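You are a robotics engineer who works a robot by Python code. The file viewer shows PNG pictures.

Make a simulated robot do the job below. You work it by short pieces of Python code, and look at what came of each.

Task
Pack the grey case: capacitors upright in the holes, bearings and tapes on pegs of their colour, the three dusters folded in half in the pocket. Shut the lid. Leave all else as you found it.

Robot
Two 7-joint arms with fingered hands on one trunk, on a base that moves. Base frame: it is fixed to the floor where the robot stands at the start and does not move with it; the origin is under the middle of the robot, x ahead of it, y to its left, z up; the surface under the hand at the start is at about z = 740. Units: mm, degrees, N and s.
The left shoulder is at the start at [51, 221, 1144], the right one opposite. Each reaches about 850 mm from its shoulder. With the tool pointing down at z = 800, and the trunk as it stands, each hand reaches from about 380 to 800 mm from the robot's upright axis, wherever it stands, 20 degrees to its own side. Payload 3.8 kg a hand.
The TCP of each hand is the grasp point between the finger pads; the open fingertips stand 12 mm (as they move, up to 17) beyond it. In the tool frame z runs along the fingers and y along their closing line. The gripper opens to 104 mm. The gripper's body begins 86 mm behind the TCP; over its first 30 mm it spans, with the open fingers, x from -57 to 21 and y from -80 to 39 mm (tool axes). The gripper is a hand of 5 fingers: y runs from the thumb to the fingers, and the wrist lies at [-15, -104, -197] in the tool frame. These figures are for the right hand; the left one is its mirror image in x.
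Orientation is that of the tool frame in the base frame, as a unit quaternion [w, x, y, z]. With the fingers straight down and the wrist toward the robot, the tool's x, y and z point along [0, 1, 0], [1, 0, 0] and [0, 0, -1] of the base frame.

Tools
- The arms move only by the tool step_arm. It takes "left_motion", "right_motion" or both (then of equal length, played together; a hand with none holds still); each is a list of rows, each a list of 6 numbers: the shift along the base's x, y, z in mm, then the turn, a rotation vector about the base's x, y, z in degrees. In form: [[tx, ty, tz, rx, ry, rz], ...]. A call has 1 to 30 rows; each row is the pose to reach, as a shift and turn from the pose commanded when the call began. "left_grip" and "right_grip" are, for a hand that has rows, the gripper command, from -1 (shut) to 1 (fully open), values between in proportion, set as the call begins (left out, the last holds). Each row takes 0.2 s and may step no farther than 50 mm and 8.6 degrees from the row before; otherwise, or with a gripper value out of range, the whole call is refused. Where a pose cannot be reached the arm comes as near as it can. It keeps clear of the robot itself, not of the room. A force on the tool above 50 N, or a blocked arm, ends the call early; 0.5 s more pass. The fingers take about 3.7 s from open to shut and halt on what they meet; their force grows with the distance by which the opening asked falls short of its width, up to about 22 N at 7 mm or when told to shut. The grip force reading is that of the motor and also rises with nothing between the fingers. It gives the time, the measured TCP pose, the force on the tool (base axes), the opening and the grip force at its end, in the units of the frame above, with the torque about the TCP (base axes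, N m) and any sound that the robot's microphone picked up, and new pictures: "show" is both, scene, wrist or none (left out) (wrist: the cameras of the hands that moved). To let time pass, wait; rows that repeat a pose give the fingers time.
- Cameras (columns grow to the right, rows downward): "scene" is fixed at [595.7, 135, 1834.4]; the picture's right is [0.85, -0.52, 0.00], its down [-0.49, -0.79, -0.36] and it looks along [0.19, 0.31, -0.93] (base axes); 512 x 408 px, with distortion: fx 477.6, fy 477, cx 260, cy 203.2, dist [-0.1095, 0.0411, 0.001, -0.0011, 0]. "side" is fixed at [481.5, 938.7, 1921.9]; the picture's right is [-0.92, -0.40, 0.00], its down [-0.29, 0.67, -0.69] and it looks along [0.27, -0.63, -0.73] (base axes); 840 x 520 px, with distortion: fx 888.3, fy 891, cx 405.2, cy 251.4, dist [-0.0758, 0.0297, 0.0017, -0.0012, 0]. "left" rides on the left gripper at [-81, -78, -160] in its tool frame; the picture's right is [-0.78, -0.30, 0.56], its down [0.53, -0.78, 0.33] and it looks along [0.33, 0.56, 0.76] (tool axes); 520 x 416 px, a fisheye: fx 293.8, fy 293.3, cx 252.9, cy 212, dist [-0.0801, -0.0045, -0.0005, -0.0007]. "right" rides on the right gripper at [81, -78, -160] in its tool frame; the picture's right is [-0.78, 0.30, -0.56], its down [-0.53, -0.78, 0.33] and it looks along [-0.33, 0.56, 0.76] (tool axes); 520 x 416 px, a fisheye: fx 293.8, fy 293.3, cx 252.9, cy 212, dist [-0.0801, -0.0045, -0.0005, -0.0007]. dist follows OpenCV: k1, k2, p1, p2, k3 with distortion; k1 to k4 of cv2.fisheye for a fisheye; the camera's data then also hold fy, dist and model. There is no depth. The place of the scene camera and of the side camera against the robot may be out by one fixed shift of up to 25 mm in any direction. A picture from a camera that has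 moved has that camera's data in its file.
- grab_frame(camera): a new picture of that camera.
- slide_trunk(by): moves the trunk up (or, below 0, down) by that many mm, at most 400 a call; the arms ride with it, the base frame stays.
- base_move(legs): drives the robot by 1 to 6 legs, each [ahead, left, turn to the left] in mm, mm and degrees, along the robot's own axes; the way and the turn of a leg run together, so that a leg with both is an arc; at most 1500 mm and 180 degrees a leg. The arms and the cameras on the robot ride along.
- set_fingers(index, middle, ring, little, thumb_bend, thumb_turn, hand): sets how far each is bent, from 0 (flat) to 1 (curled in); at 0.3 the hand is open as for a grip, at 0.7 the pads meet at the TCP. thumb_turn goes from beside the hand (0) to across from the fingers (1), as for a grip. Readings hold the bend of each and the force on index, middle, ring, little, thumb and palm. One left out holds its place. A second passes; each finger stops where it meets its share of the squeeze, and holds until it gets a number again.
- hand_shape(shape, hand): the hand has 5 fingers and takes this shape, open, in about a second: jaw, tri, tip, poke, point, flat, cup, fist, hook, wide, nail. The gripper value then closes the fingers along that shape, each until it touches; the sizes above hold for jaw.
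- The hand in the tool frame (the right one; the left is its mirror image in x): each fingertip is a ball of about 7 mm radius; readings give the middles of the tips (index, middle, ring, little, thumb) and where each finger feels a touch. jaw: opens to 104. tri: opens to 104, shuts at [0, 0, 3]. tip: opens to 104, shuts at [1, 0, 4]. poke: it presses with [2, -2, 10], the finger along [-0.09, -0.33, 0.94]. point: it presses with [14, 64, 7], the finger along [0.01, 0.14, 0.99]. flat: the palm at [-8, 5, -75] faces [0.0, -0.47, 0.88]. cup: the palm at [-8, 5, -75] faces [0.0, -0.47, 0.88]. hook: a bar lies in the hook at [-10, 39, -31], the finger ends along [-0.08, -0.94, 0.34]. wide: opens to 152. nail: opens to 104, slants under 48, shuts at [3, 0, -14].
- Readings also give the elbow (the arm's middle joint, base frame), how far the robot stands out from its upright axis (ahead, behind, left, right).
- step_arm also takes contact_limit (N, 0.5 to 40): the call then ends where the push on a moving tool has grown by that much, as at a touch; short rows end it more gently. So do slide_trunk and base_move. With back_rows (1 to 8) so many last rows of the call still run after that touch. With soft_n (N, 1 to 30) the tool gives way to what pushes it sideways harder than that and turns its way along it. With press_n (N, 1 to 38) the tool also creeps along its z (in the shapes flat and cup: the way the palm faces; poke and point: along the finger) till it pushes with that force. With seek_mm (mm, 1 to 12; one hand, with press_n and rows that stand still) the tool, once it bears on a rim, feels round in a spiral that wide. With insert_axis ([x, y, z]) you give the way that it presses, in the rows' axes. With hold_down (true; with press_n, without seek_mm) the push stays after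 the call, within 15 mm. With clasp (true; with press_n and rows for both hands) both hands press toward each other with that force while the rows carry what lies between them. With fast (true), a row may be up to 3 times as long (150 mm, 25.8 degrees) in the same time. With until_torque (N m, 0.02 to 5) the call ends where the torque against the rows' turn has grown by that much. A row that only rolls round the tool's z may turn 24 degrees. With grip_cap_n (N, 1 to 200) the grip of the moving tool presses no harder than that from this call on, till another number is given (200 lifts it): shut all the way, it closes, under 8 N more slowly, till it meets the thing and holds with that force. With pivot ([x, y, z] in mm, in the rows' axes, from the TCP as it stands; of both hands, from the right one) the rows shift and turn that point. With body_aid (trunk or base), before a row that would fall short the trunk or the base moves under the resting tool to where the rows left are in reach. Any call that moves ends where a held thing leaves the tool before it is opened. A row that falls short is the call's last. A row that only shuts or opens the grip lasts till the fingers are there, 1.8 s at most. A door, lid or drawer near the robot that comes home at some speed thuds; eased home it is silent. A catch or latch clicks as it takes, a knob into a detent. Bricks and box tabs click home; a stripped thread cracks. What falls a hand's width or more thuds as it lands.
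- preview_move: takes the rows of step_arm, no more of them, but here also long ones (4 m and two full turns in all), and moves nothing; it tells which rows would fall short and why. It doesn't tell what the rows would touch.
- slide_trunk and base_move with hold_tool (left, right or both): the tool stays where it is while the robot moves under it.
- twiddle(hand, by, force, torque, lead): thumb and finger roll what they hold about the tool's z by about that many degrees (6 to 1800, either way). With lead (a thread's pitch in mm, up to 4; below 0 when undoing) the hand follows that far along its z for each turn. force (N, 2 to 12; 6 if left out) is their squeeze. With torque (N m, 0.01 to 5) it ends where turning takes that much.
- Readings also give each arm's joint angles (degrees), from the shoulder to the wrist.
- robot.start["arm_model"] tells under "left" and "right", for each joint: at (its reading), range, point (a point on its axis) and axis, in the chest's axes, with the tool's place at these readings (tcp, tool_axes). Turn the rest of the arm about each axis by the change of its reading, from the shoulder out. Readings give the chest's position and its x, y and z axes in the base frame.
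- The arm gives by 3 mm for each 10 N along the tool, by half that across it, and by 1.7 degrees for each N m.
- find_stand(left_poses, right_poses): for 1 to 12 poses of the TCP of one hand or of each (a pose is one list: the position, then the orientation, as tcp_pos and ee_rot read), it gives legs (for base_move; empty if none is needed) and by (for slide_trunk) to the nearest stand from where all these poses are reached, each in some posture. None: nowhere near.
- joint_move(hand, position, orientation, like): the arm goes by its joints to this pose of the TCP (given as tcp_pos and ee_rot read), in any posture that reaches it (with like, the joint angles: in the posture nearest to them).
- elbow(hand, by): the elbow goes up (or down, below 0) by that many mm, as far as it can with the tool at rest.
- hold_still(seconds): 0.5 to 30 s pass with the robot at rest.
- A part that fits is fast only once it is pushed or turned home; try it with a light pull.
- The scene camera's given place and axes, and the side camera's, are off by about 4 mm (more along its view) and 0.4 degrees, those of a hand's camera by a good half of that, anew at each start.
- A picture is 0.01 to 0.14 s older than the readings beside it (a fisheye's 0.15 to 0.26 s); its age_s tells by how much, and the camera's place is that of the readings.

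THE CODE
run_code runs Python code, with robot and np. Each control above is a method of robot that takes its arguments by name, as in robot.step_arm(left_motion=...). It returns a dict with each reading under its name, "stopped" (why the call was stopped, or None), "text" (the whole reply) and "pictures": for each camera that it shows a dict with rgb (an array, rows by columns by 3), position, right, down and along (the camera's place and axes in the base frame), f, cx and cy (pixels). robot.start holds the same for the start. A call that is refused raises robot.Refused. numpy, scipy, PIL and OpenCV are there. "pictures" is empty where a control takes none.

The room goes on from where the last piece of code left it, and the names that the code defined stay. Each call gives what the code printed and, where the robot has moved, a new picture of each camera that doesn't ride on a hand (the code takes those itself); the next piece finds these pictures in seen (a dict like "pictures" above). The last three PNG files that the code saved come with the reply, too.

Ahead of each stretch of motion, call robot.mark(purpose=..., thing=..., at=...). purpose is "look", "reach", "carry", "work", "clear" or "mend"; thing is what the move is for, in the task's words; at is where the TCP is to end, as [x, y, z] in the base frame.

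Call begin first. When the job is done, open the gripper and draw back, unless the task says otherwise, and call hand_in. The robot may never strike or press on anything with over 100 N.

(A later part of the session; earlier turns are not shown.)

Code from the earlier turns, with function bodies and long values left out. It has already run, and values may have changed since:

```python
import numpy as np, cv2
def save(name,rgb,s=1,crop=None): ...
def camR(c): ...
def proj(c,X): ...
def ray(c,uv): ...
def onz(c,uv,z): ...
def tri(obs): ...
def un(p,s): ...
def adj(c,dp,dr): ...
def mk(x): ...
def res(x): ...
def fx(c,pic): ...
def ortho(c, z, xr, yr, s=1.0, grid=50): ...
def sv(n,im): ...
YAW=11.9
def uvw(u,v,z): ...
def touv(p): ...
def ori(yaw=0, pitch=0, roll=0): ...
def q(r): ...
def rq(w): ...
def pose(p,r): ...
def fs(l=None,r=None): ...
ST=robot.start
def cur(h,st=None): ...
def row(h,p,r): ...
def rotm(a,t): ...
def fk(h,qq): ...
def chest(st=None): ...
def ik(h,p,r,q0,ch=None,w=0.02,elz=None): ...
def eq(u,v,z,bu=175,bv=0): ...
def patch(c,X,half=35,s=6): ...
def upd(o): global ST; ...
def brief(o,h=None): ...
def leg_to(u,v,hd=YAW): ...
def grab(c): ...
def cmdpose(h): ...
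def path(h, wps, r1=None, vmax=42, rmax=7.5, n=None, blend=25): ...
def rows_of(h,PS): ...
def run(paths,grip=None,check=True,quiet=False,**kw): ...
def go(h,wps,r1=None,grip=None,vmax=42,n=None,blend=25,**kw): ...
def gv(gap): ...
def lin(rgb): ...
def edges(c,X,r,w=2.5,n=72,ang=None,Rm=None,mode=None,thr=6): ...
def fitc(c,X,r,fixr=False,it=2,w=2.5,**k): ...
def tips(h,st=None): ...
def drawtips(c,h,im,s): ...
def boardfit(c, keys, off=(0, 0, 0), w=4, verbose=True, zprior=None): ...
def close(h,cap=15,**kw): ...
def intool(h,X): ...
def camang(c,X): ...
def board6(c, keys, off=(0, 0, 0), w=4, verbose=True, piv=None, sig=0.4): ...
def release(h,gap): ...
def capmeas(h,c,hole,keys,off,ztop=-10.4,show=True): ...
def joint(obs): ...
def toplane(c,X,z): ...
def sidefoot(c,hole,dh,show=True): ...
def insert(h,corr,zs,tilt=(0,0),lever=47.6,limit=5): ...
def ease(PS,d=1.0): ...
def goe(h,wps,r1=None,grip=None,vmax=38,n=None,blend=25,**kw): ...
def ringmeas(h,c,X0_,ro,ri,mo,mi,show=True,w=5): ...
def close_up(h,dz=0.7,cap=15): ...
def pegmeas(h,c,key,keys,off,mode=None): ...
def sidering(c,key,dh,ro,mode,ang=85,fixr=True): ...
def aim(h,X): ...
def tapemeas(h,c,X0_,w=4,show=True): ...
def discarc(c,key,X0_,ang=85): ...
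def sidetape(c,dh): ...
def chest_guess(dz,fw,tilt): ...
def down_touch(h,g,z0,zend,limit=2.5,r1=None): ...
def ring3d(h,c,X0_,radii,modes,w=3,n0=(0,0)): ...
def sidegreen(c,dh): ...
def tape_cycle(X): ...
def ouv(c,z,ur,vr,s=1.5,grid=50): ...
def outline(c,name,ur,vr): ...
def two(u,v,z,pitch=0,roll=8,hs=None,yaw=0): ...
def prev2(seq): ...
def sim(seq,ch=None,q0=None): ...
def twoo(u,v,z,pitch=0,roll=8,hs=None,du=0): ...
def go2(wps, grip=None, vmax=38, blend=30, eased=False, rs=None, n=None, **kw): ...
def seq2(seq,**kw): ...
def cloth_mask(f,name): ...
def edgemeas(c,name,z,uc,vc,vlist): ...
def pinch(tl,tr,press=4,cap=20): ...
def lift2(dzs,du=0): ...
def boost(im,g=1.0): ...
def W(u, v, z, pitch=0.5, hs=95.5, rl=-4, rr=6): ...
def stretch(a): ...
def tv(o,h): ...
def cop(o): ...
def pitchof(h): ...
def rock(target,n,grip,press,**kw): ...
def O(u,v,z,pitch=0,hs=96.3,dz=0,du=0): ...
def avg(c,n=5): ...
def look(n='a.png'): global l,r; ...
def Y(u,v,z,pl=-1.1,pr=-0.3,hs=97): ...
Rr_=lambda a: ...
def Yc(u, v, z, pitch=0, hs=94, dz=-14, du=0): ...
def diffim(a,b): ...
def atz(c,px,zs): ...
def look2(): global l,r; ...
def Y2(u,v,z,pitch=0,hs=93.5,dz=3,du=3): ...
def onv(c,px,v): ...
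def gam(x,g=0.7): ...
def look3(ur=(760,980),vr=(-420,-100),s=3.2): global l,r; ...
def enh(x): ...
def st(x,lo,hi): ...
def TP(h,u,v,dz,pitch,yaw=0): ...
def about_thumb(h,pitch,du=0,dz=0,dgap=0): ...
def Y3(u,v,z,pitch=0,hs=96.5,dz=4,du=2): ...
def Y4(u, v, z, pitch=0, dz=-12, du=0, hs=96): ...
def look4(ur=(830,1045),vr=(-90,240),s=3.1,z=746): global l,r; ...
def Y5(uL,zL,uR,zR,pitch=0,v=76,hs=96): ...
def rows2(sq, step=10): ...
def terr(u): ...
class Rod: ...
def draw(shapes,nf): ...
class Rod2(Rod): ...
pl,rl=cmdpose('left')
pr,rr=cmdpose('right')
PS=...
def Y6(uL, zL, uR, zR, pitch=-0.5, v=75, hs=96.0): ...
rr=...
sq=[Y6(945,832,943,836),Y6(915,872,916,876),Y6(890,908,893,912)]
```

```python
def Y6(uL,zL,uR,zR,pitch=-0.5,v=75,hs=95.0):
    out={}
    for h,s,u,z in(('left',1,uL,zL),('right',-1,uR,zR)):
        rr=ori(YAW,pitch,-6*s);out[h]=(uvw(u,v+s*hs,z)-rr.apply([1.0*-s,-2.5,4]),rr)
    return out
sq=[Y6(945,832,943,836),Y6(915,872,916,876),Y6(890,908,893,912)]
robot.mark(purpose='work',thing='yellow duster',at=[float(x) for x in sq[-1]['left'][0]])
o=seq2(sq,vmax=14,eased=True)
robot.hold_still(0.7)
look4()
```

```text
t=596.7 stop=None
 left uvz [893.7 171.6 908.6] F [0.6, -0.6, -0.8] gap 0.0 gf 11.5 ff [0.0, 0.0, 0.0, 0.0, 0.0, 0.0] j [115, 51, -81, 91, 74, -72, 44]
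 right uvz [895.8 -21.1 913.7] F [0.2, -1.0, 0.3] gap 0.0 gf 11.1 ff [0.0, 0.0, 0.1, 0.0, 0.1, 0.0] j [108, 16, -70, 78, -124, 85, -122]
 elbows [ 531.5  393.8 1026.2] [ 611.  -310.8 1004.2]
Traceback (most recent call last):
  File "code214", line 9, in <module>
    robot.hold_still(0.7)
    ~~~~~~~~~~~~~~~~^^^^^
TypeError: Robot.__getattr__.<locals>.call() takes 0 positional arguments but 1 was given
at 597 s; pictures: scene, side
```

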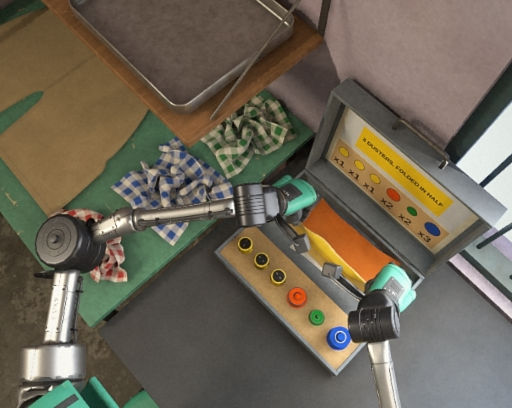

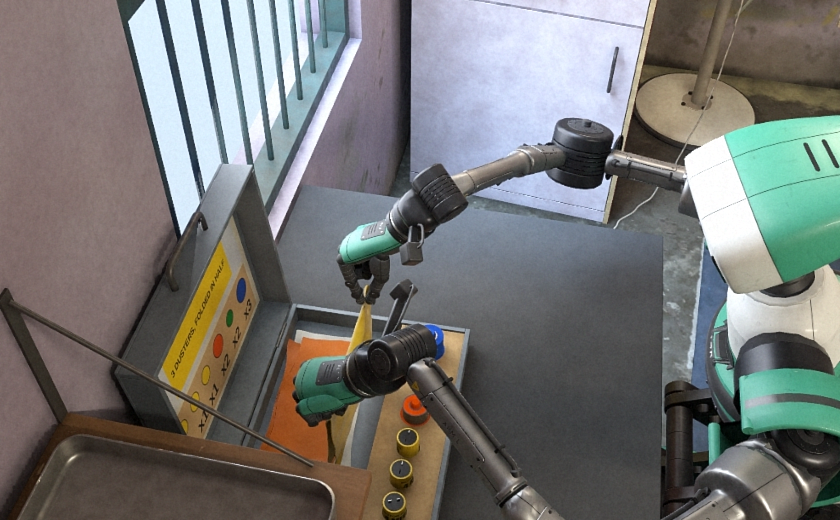

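```python
l=avg('left',3);r=avg('right',3);D=avg('side',3)
save('a.png',gam(l['rgb'],0.75),3,(130,180,500,416))
save('b.png',gam(r['rgb'],0.75),3,(20,180,390,416))
save('c.png',gam(D['rgb'],0.75),4.5,(250,270,450,490))
```

```text
at 604 s; pictures: a.png, b.png, c.png
```

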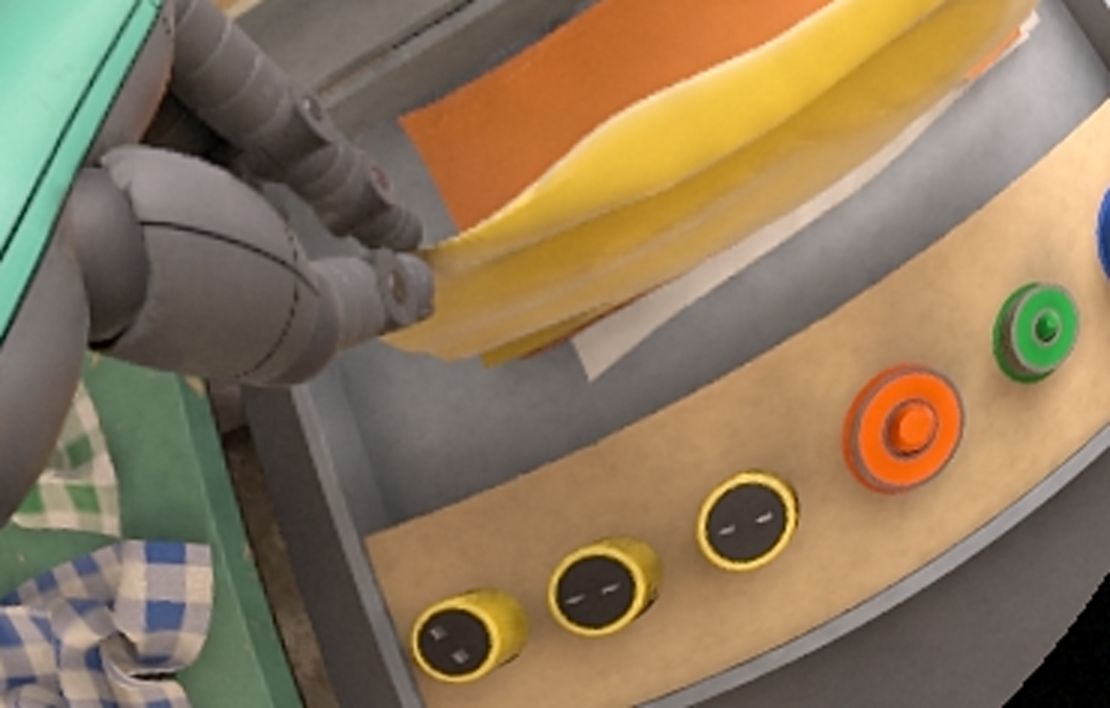

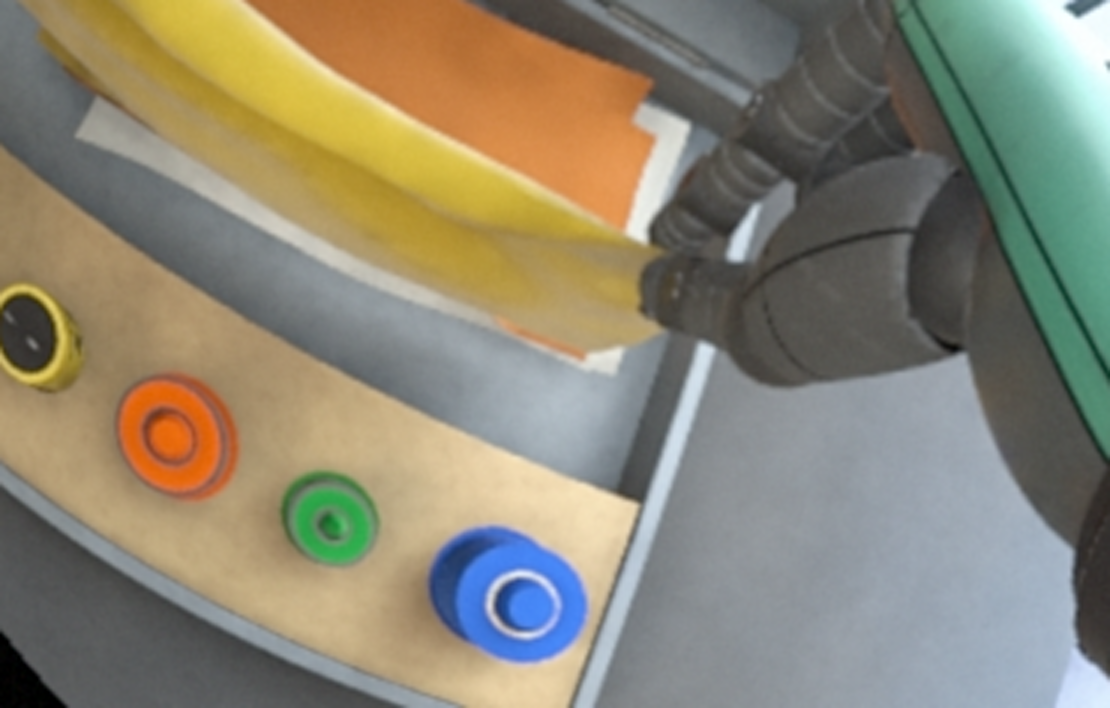

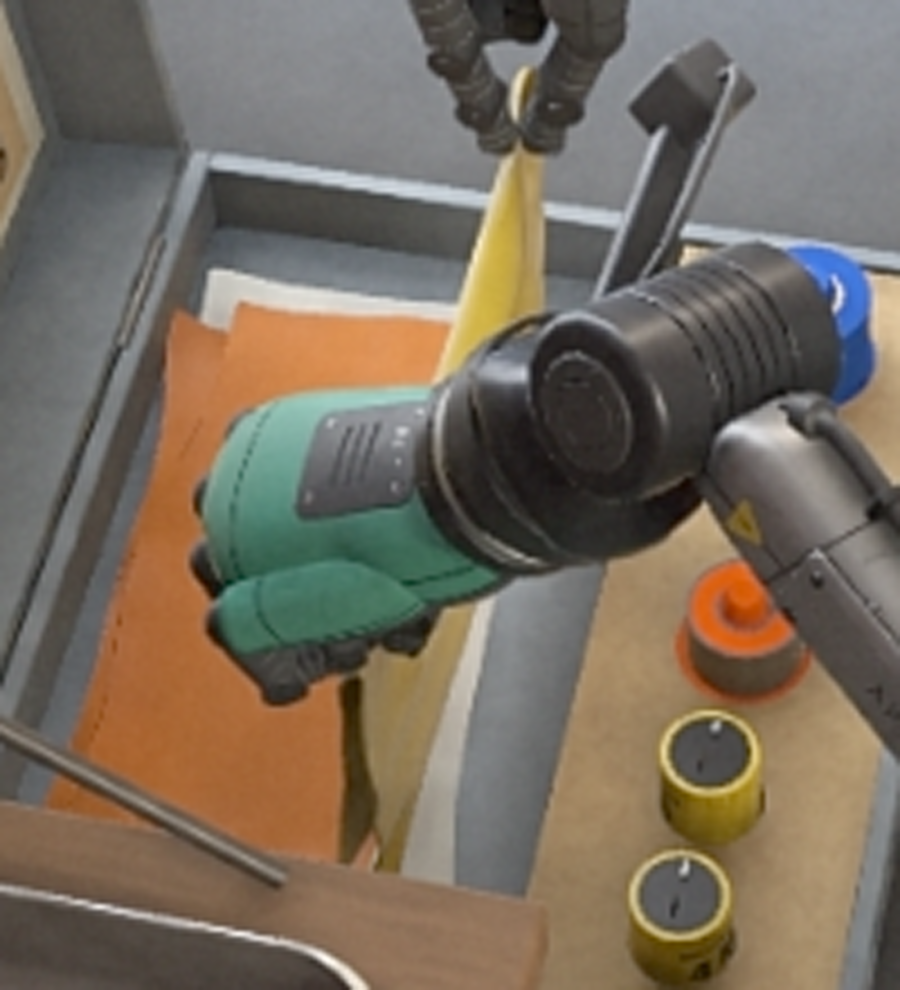

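```python
import cv2
def ovz(c,u,vr=(-80,230),zr=(735,925),s=3.2):
    vs=np.arange(vr[1],vr[0],-1/s);zs=np.arange(zr[1],zr[0],-1/s)
    V,Z=np.meshgrid(vs,zs)
    P=np.stack([u*np.cos(np.radians(YAW))-V*np.sin(np.radians(YAW)),u*np.sin(np.radians(YAW))+V*np.cos(np.radians(YAW)),Z],-1).reshape(-1,3)
    q=proj(c,P).reshape(len(zs),len(vs),2).astype(np.float32)
    im=cv2.remap(np.ascontiguousarray(c['rgb']).astype(np.uint8),q[...,0],q[...,1],cv2.INTER_CUBIC)
    im=np.ascontiguousarray(gam(im,0.75)).astype(np.uint8)
    for z in range(750,zr[1],25):
        y=int((zr[1]-z)*s);cv2.line(im,(0,y),(25,y),(0,255,255),1);cv2.putText(im,str(z),(27,y+4),0,0.45,(255,0,255),1)
    for v in range(-50,vr[1],50):
        x=int((vr[1]-v)*s);cv2.line(im,(x,0),(x,15),(0,255,255),1);cv2.putText(im,str(v),(x+2,26),0,0.45,(255,0,255),1)
    return im
print(np.round(uvw(890,10,800),1), touv(np.array(l['position'])),touv(np.array(r['position'])))
sv('a.png',np.vstack([ovz(l,891),ovz(r,894)]))
X,e=tri([(l,(291.7,302.3)),(r,(32.7,191.7))]);print(touv(X),e)
S=avg('scene',3);save('b.png',gam(S['rgb'],0.75),6,(270,200,420,330))
save('c.png',gam(np.hstack([l['rgb'],r['rgb']]),0.75),1.7)
```

```text
[868.8 193.3 800. ] [ 817.8  107.9 1076.1] [ 819.2   42.  1081.8]
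[895.7 198.2 778.5] [array([-0.7, -1.1]), array([-0.5,  1.2])]
at 608 s; pictures: a.png, b.png, c.png
```

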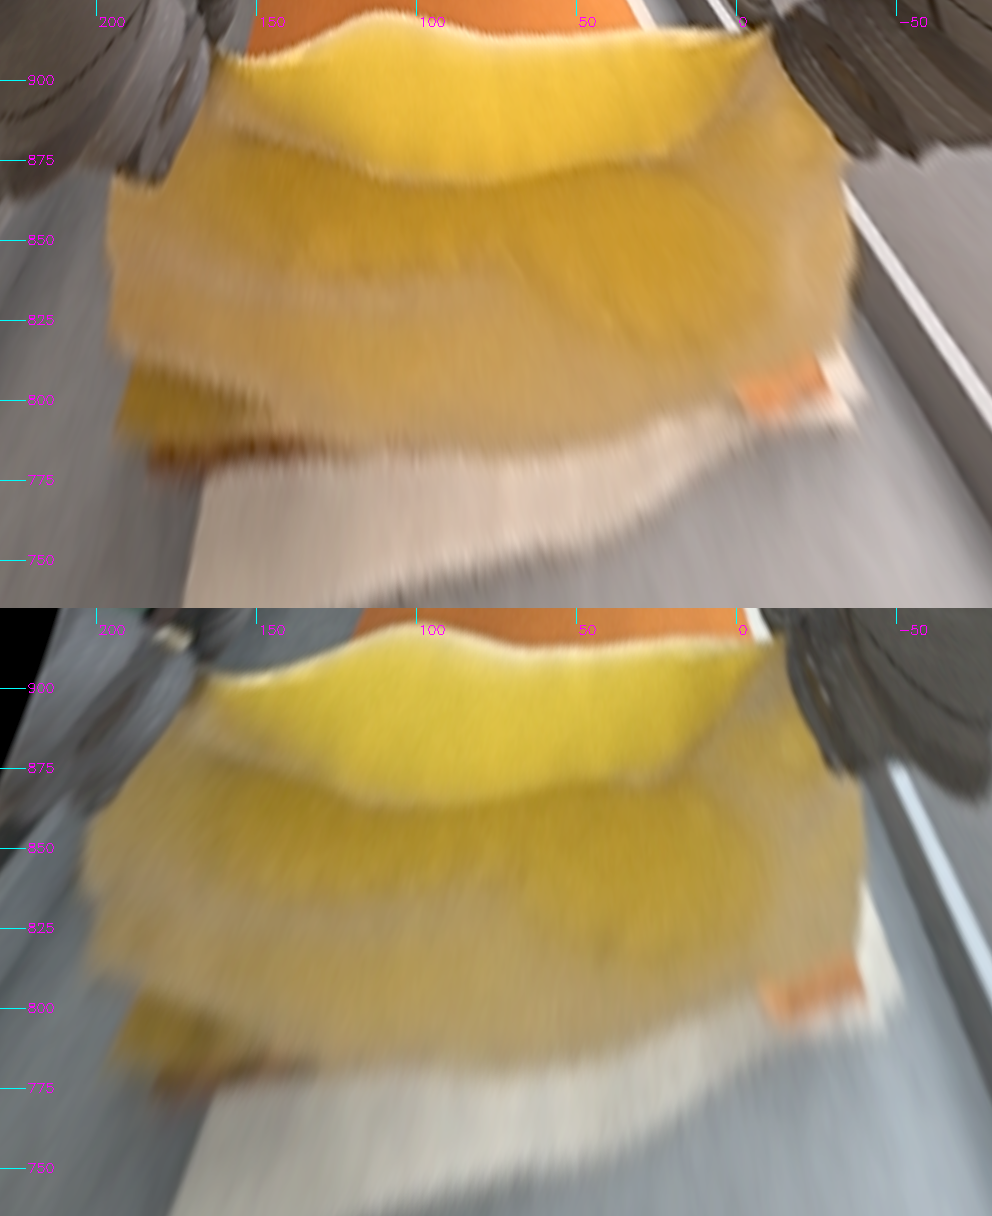

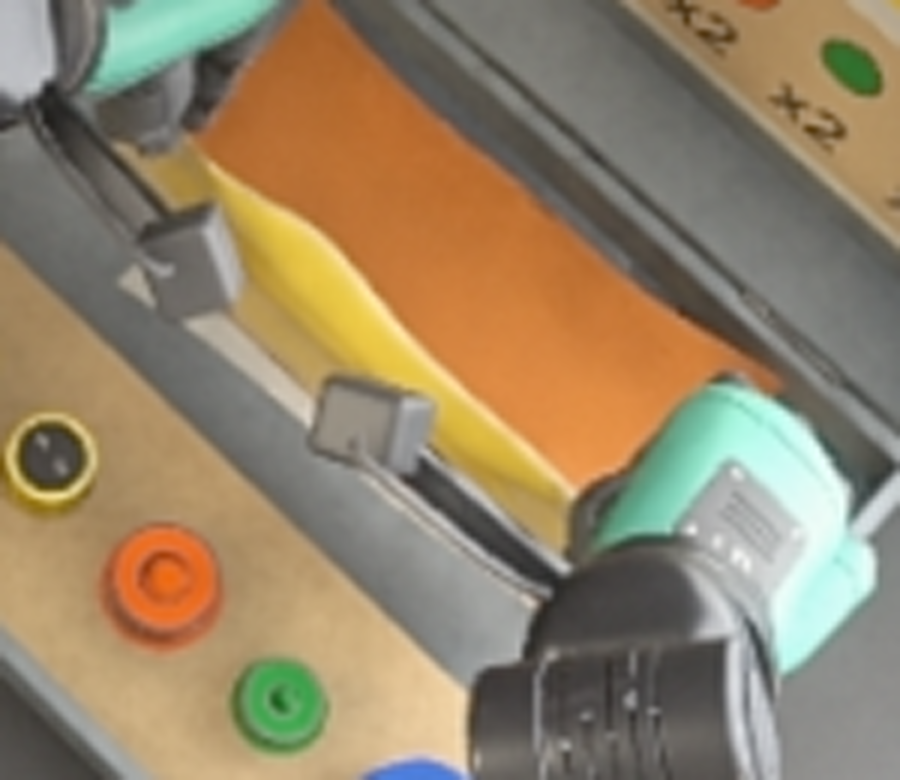

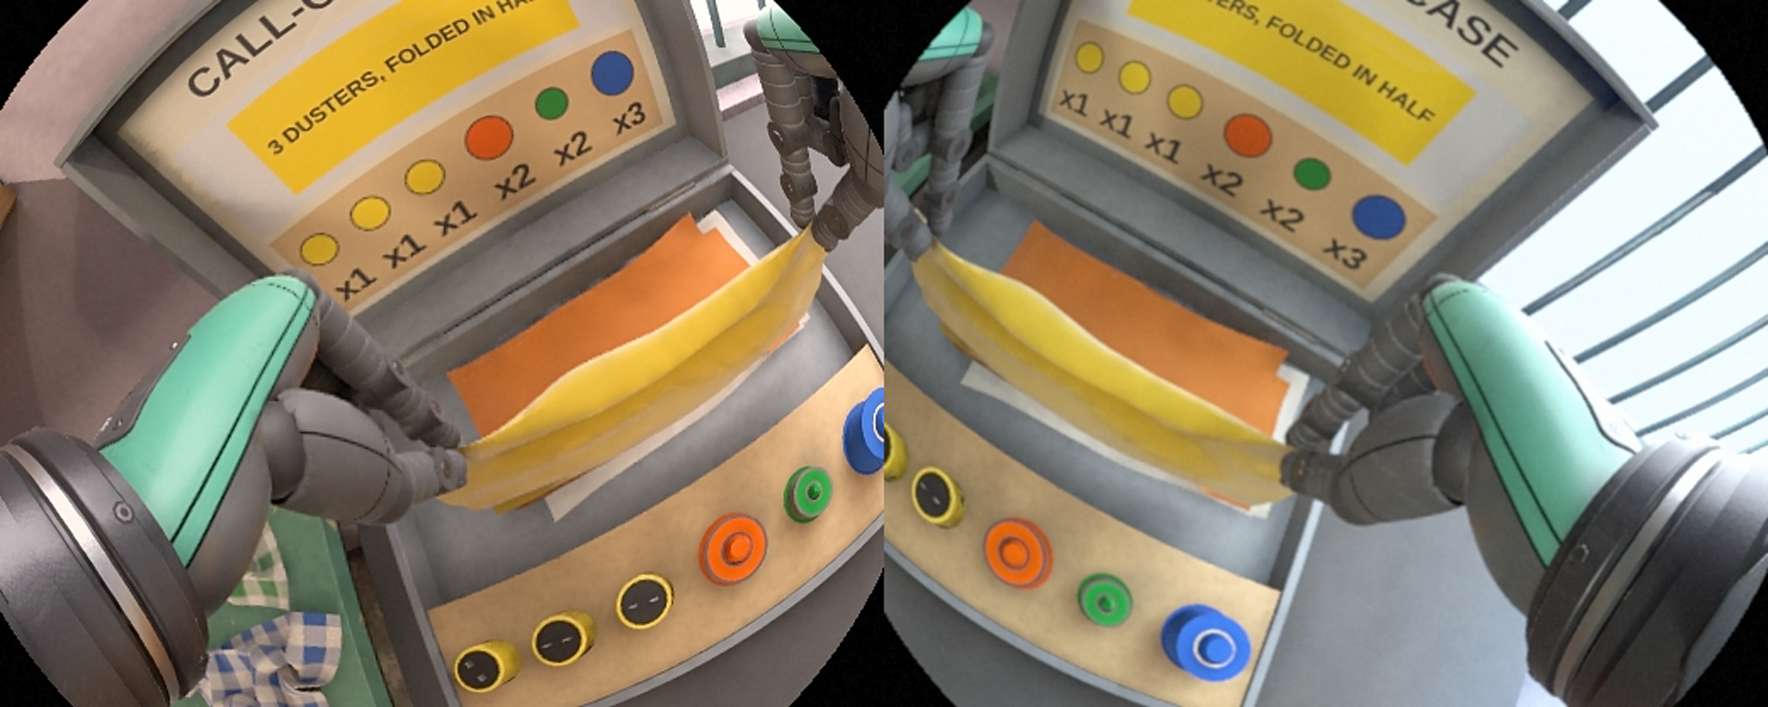

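```python
sq=[Y6(880,912,883,916,pitch=26)]
prev2(sq);sim(sq)
```

```text
['every row is in reach']
left [880.5 171.4 916.6] [107  65 -80 116  43 -56  65] 0.0 elbow [ 473.5  440.2 1000.3]
right [883.5 -21.4 920.6] [ 102   26  -75  103 -152   79 -105] 0.0 elbow [ 596.4 -359.   975.2]
at 611 s; pictures: scene, side
```

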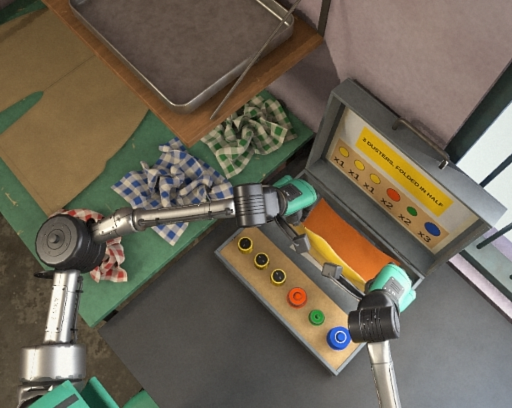

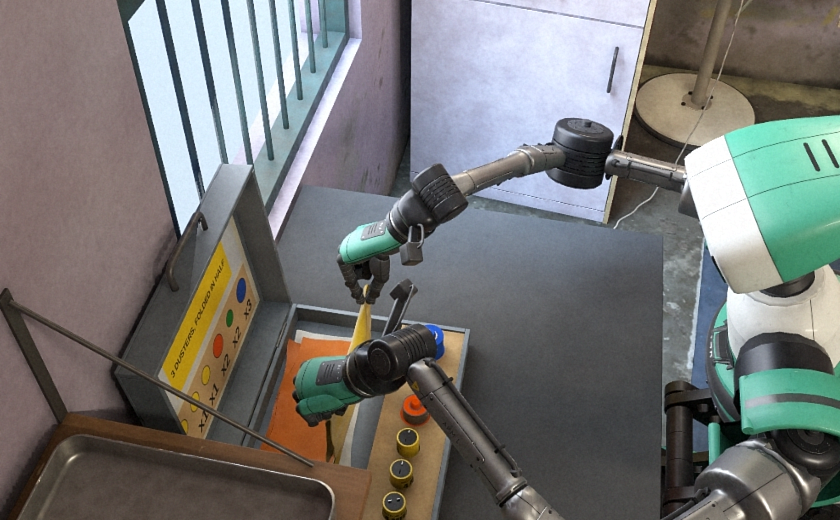

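```python
robot.mark(purpose='carry',thing='yellow duster',at=[float(x) for x in sq[-1]['left'][0]])
o=run(rows2([Y6(887,909,890,913,pitch=5),Y6(885,910,888,914,pitch=11),Y6(883,911,886,915,pitch=17),Y6(881,912,884,916,pitch=22),Y6(880,912,883,916,pitch=25),Y6(880,912,883,916,pitch=26)],step=20))
l=avg('left',3);r=avg('right',3);D=avg('side',3)
sv('a.png',np.vstack([ovz(l,885),ovz(r,888)]))
save('b.png',gam(np.hstack([l['rgb'],r['rgb']]),0.75),1.7)
save('c.png',gam(D['rgb'],0.75),4.5,(250,270,450,490))
```

```text
t=613.8 stop=None
 left uvz [881.3 171.7 913.5] F [0.1, 2.0, -0.1] gap 0.0 gf 10.7 ff [0.0, 0.0, 0.0, 0.0, 0.0, 0.0] j [110, 66, -83, 116, 42, -56, 66]
 right uvz [883.7 -21.5 919.2] F [1.0, -1.2, 0.2] gap 0.0 gf 11.6 ff [0.0, 0.0, 0.1, 0.1, 0.1, 0.0] j [104, 27, -77, 103, -150, 78, -104]
at 618 s; pictures: scene, side, a.png, b.png, c.png
```

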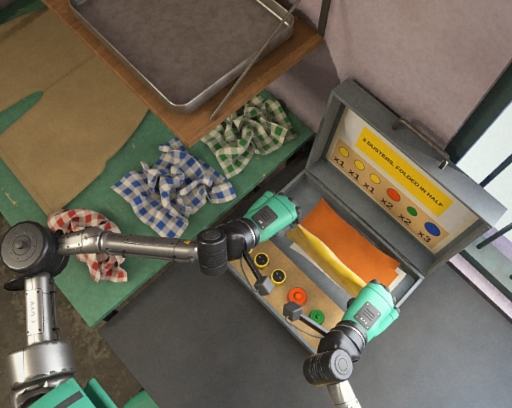

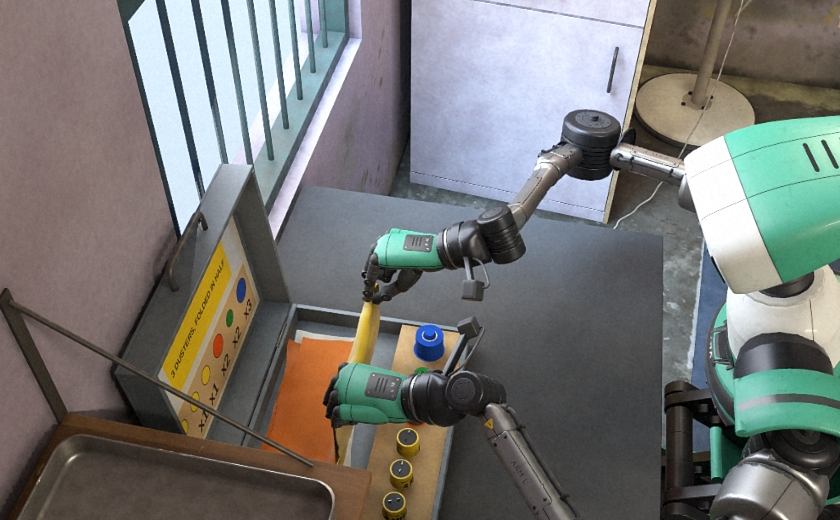

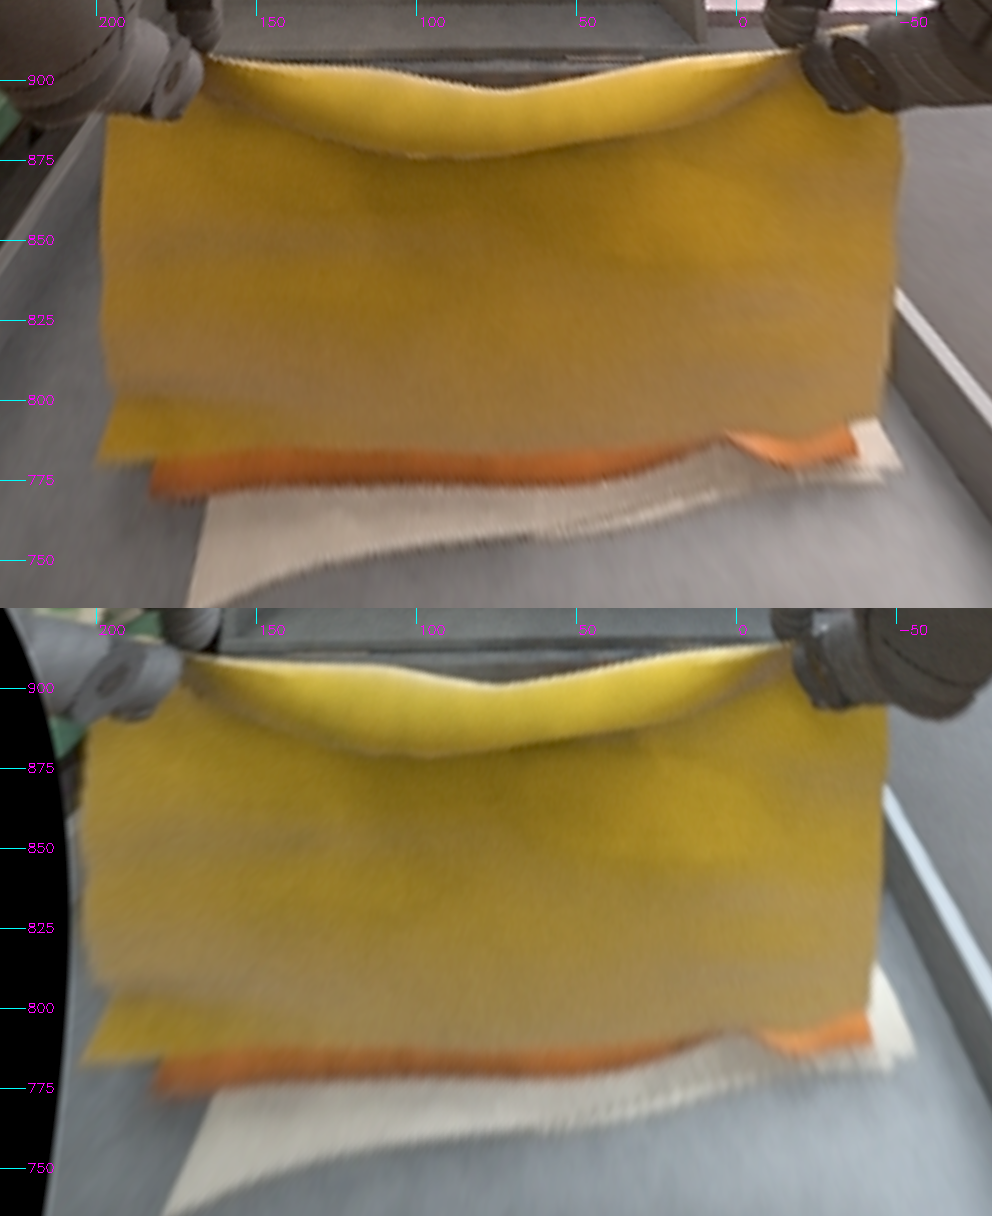

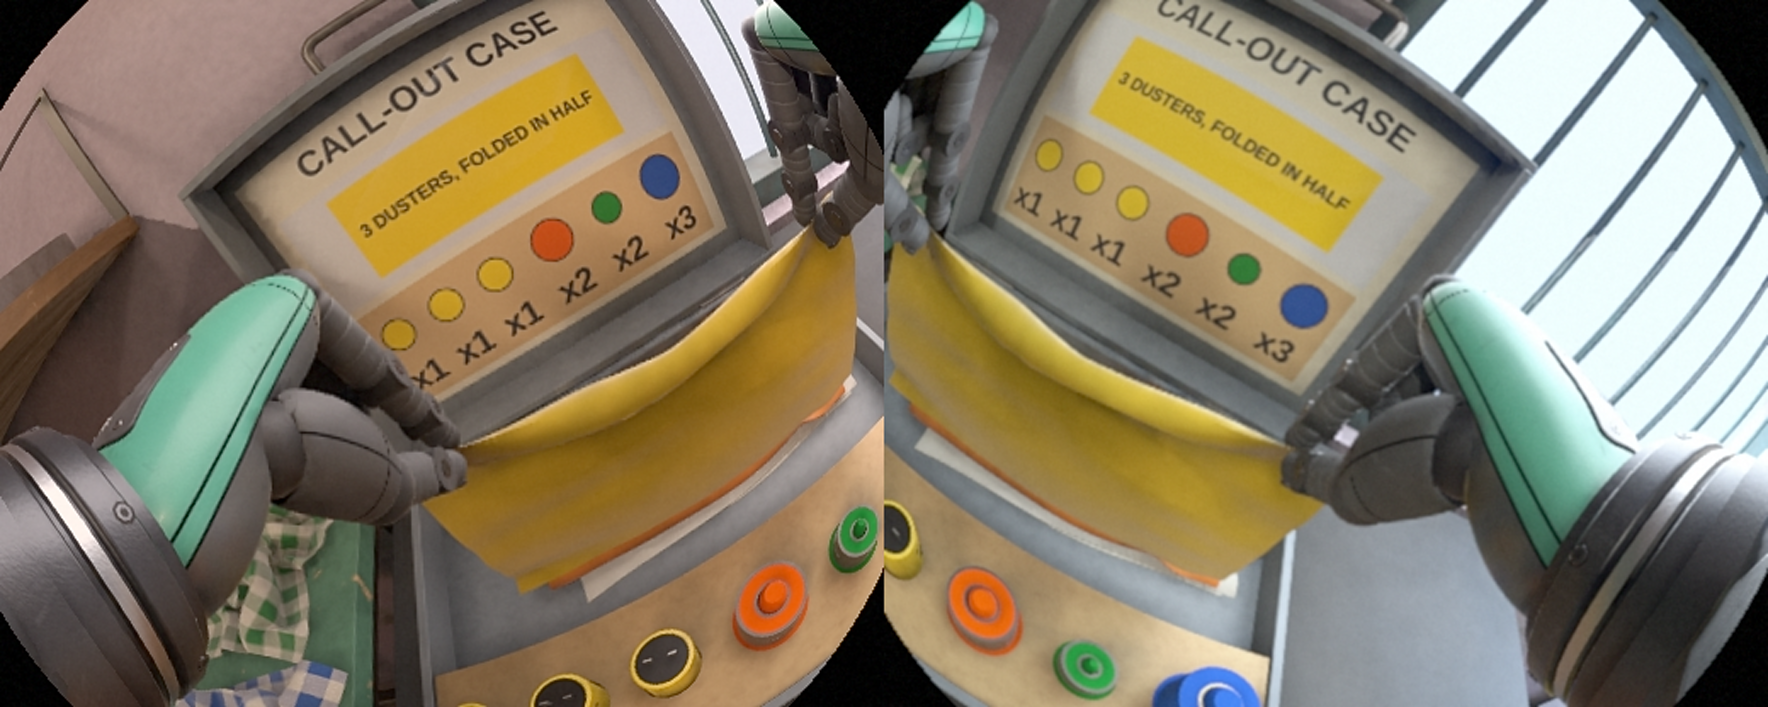

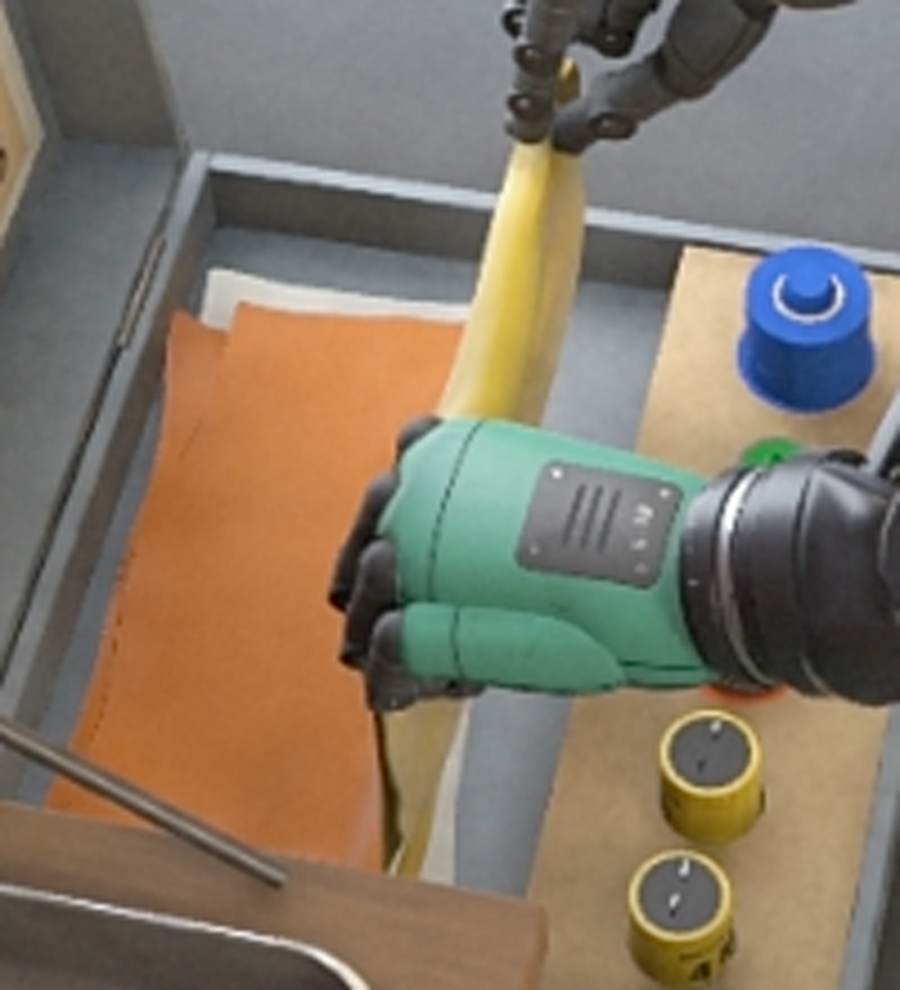

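```python
l=avg('left',6);r=avg('right',6);D=avg('side',6)
def crop(c,box,s,g=0.7):
    from PIL import Image
    im=Image.fromarray(np.asarray(gam(c['rgb'],g)).astype(np.uint8)).crop(box)
    return np.array(im.resize((int(im.width*s),int(im.height*s)),Image.BICUBIC))
A=np.hstack([crop(l,(270,300,370,370),7),crop(l,(440,190,520,260),7)])
B=np.hstack([crop(r,(0,190,80,260),7),crop(r,(150,290,250,360),7)])
sv('a.png',np.vstack([A,B]))
sv('b.png',crop(D,(310,410,370,475),14))
for uv in[(326,461.6),(335.5,463)]:
    print(touv(onv(D,uv,200)))
```

```text
[925.7   9.3 812.2]
[912.2  12.2 813.2]
at 630 s; pictures: a.png, b.png
```

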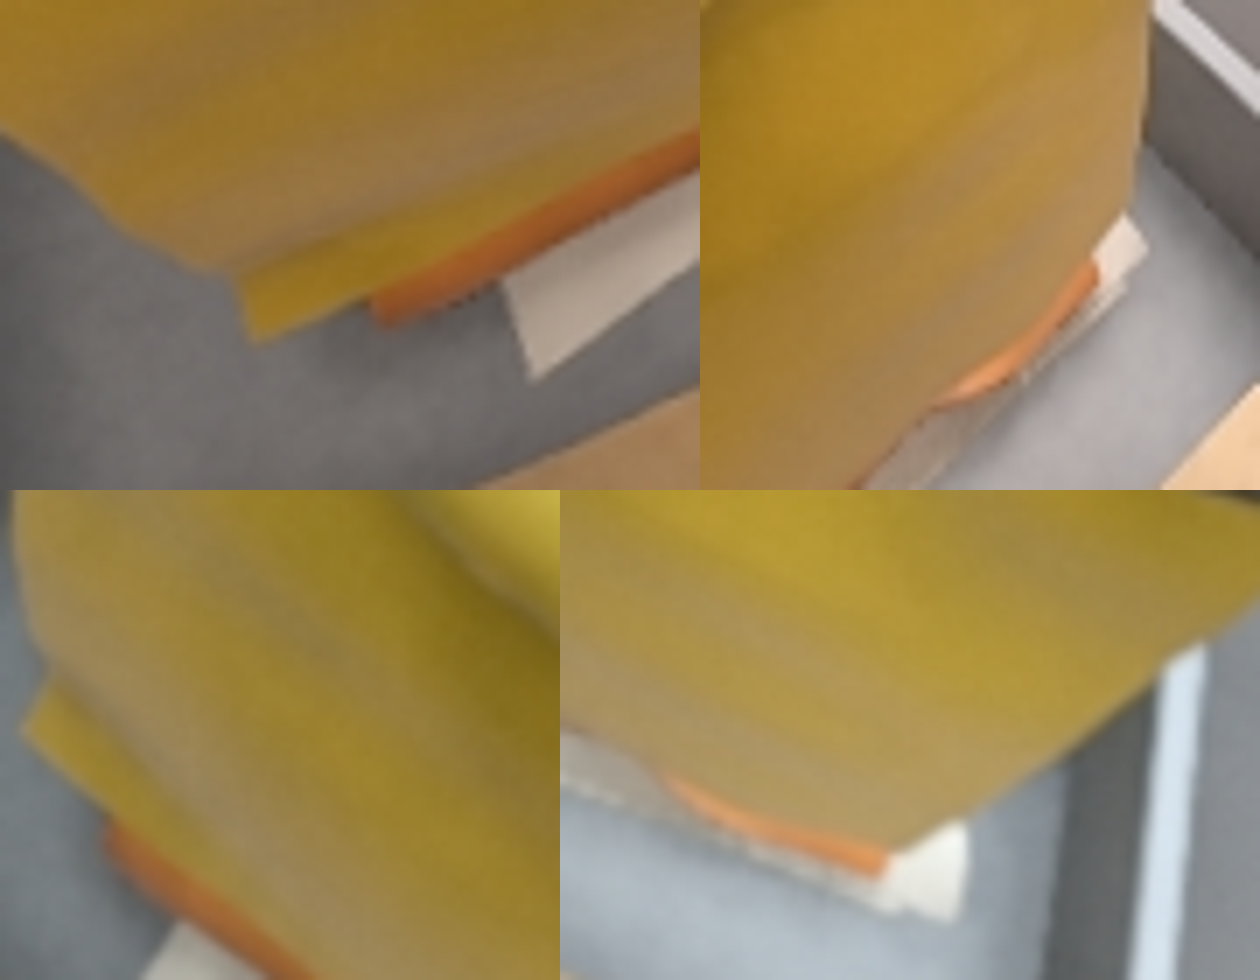

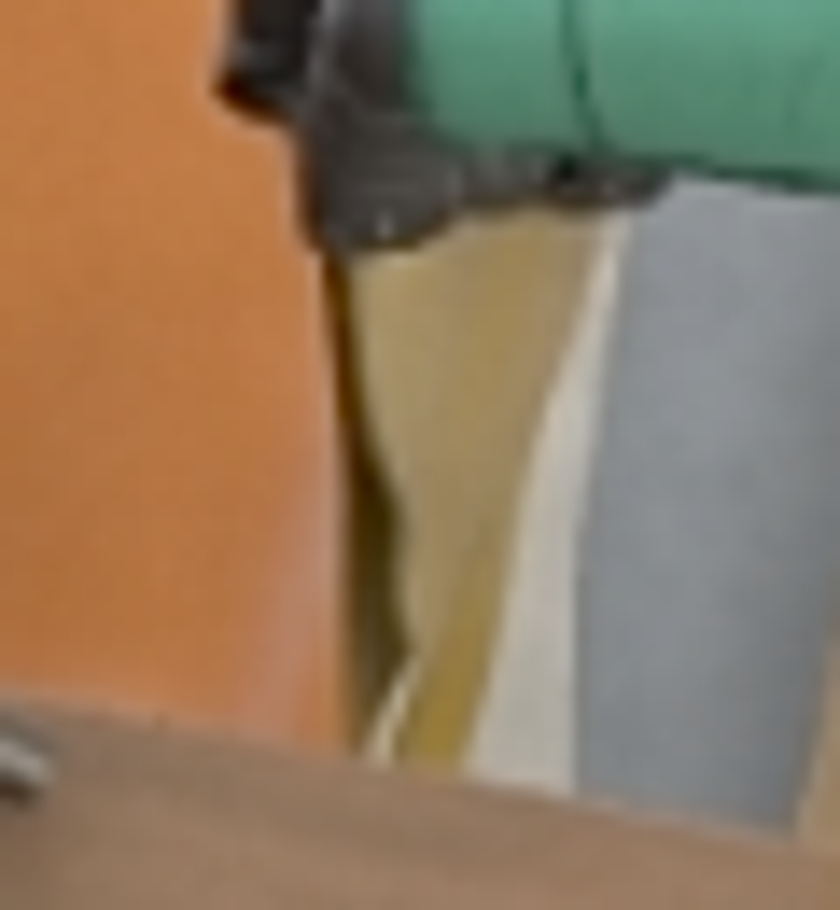

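```python
def L1(x,y): return (270+x/7-0.5+0.07,300+y/7-0.5+0.07)
def L2(x,y): return (440+(x-700)/7-0.5+0.07,190+y/7-0.5+0.07)
def R1(x,y): return (x/7-0.5+0.07,190+(y-490)/7-0.5+0.07)
def R2(x,y): return (150+(x-560)/7-0.5+0.07,290+(y-490)/7-0.5+0.07)
r2=dict(r);r2['position']=np.array(r['position'])-uvw(2,6,4)
for nm,a,b in[('T left corner',L1(254,347),R1(20,732)),('T left kink',L1(230,272),R1(52,672)),('orange left front',L1(385,330),R1(105,850)),('T right corner',L2(1131,205),R2(890,850)),('white right front',L2(1148,250),R2(958,922)),('orange right front',L2(1100,287),R2(882,880))]:
    for rr_ in (r,r2):
        X,e=tri([(l,a),(rr_,b)]);print(nm,touv(X),e,np.round((proj(D,X)[0]-[310,410])*14))
for h in('left','right'):
    print(h,np.round([touv(t) for t in tips(h)[[0,4]]],1), np.round(proj(D,tips(h)[[0,4]]),1))
```

```text
T left corner [875.7 192.9 800.6] [array([-0.6, -1.9]), array([-0.9,  1.6])] [520. 772.]
T left corner [889.8 202.8 773. ] [array([ 0.2, -0.1]), array([-0.1, -0.1])] [375. 971.]
T left kink [883.7 191.2 808.5] [array([-0.5, -1.6]), array([-0.8,  1.3])] [444. 702.]
T left kink [898.2 200.6 782.4] [array([0.3, 0.3]), array([ 0. , -0.4])] [295. 889.]
orange left front [887.9 183.8 769.4] [array([-0.6, -2. ]), array([-1. ,  1.7])] [441. 829.]
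orange left front [903.  192.5 738.9] [array([ 0. , -0.4]), array([-0.3,  0.2])] [ 295. 1024.]
T right corner [876.2 -34.7 812.6] [array([-1.1, -2.3]), array([-1.1,  2.4])] [ 1006. -1055.]
T right corner [885.4 -46.  794.2] [array([-0.2, -0.6]), array([-0.4,  0.5])] [  951. -1044.]
white right front [903.4 -69.  754.1] [array([-1. , -2.3]), array([-1.2,  2.3])] [  852. -1007.]
white right front [914.6 -82.9 731.3] [array([-0.4, -1. ]), array([-0.6,  0.9])] [ 791. -994.]
orange right front [902.1 -52.7 759.2] [array([-1.1, -2.6]), array([-1.3,  2.5])] [ 830. -924.]
orange right front [913.6 -65.7 736.1] [array([-0.4, -1.2]), array([-0.6,  1.1])] [ 765. -905.]
left [[886.2 168.4 912.2]
 [875.7 172.1 905.5]] [[340.2 404.7]
 [347.4 411.2]]
right [[890.4 -18.9 917.5]
 [877.7 -23.3 912.7]] [[369.  297. ]
 [378.1 298.2]]
at 630 s; pictures: none, as the robot has not moved
```

```python
sq=[Y6(874,893,877,892,pitch=20),Y6(874,875,877,870,pitch=14),Y6(890,865,893,860,pitch=10),Y6(934,839,937,835,pitch=6),Y6(974,807,976,805,pitch=6),Y6(994,774,995,775,pitch=9)]
prev2(sq);sim(sq[-1:])
robot.mark(purpose='carry',thing='yellow duster',at=[float(x) for x in sq[-1]['left'][0]])
o=run(rows2(sq,step=9))
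look4()
```

```text
['every row is in reach']
left [995.9 171.4 778.2] [101  40 -85  71  60 -47  43] 0.0 elbow [566.5 351.  969.2]
right [996.9 -21.4 779.2] [  97    8  -76   55 -139   58 -125] 0.0 elbow [ 611.5 -269.1  946.4]
t=639.0 stop=None
 left uvz [997.2 172.5 774.7] F [0.2, 0.5, -0.5] gap 0.0 gf 10.7 ff [0.0, 0.1, 0.0, 0.0, 0.1, 0.1] j [102, 40, -88, 70, 60, -46, 44]
 right uvz [996.9 -20.  776.6] F [0.8, -1.1, 0.6] gap 0.0 gf 10.9 ff [0.0, 0.0, 0.1, 0.0, 0.0, 0.0] j [98, 8, -79, 55, -136, 57, -124]
at 640 s; pictures: scene, side, a.png, b.png, c.png
```

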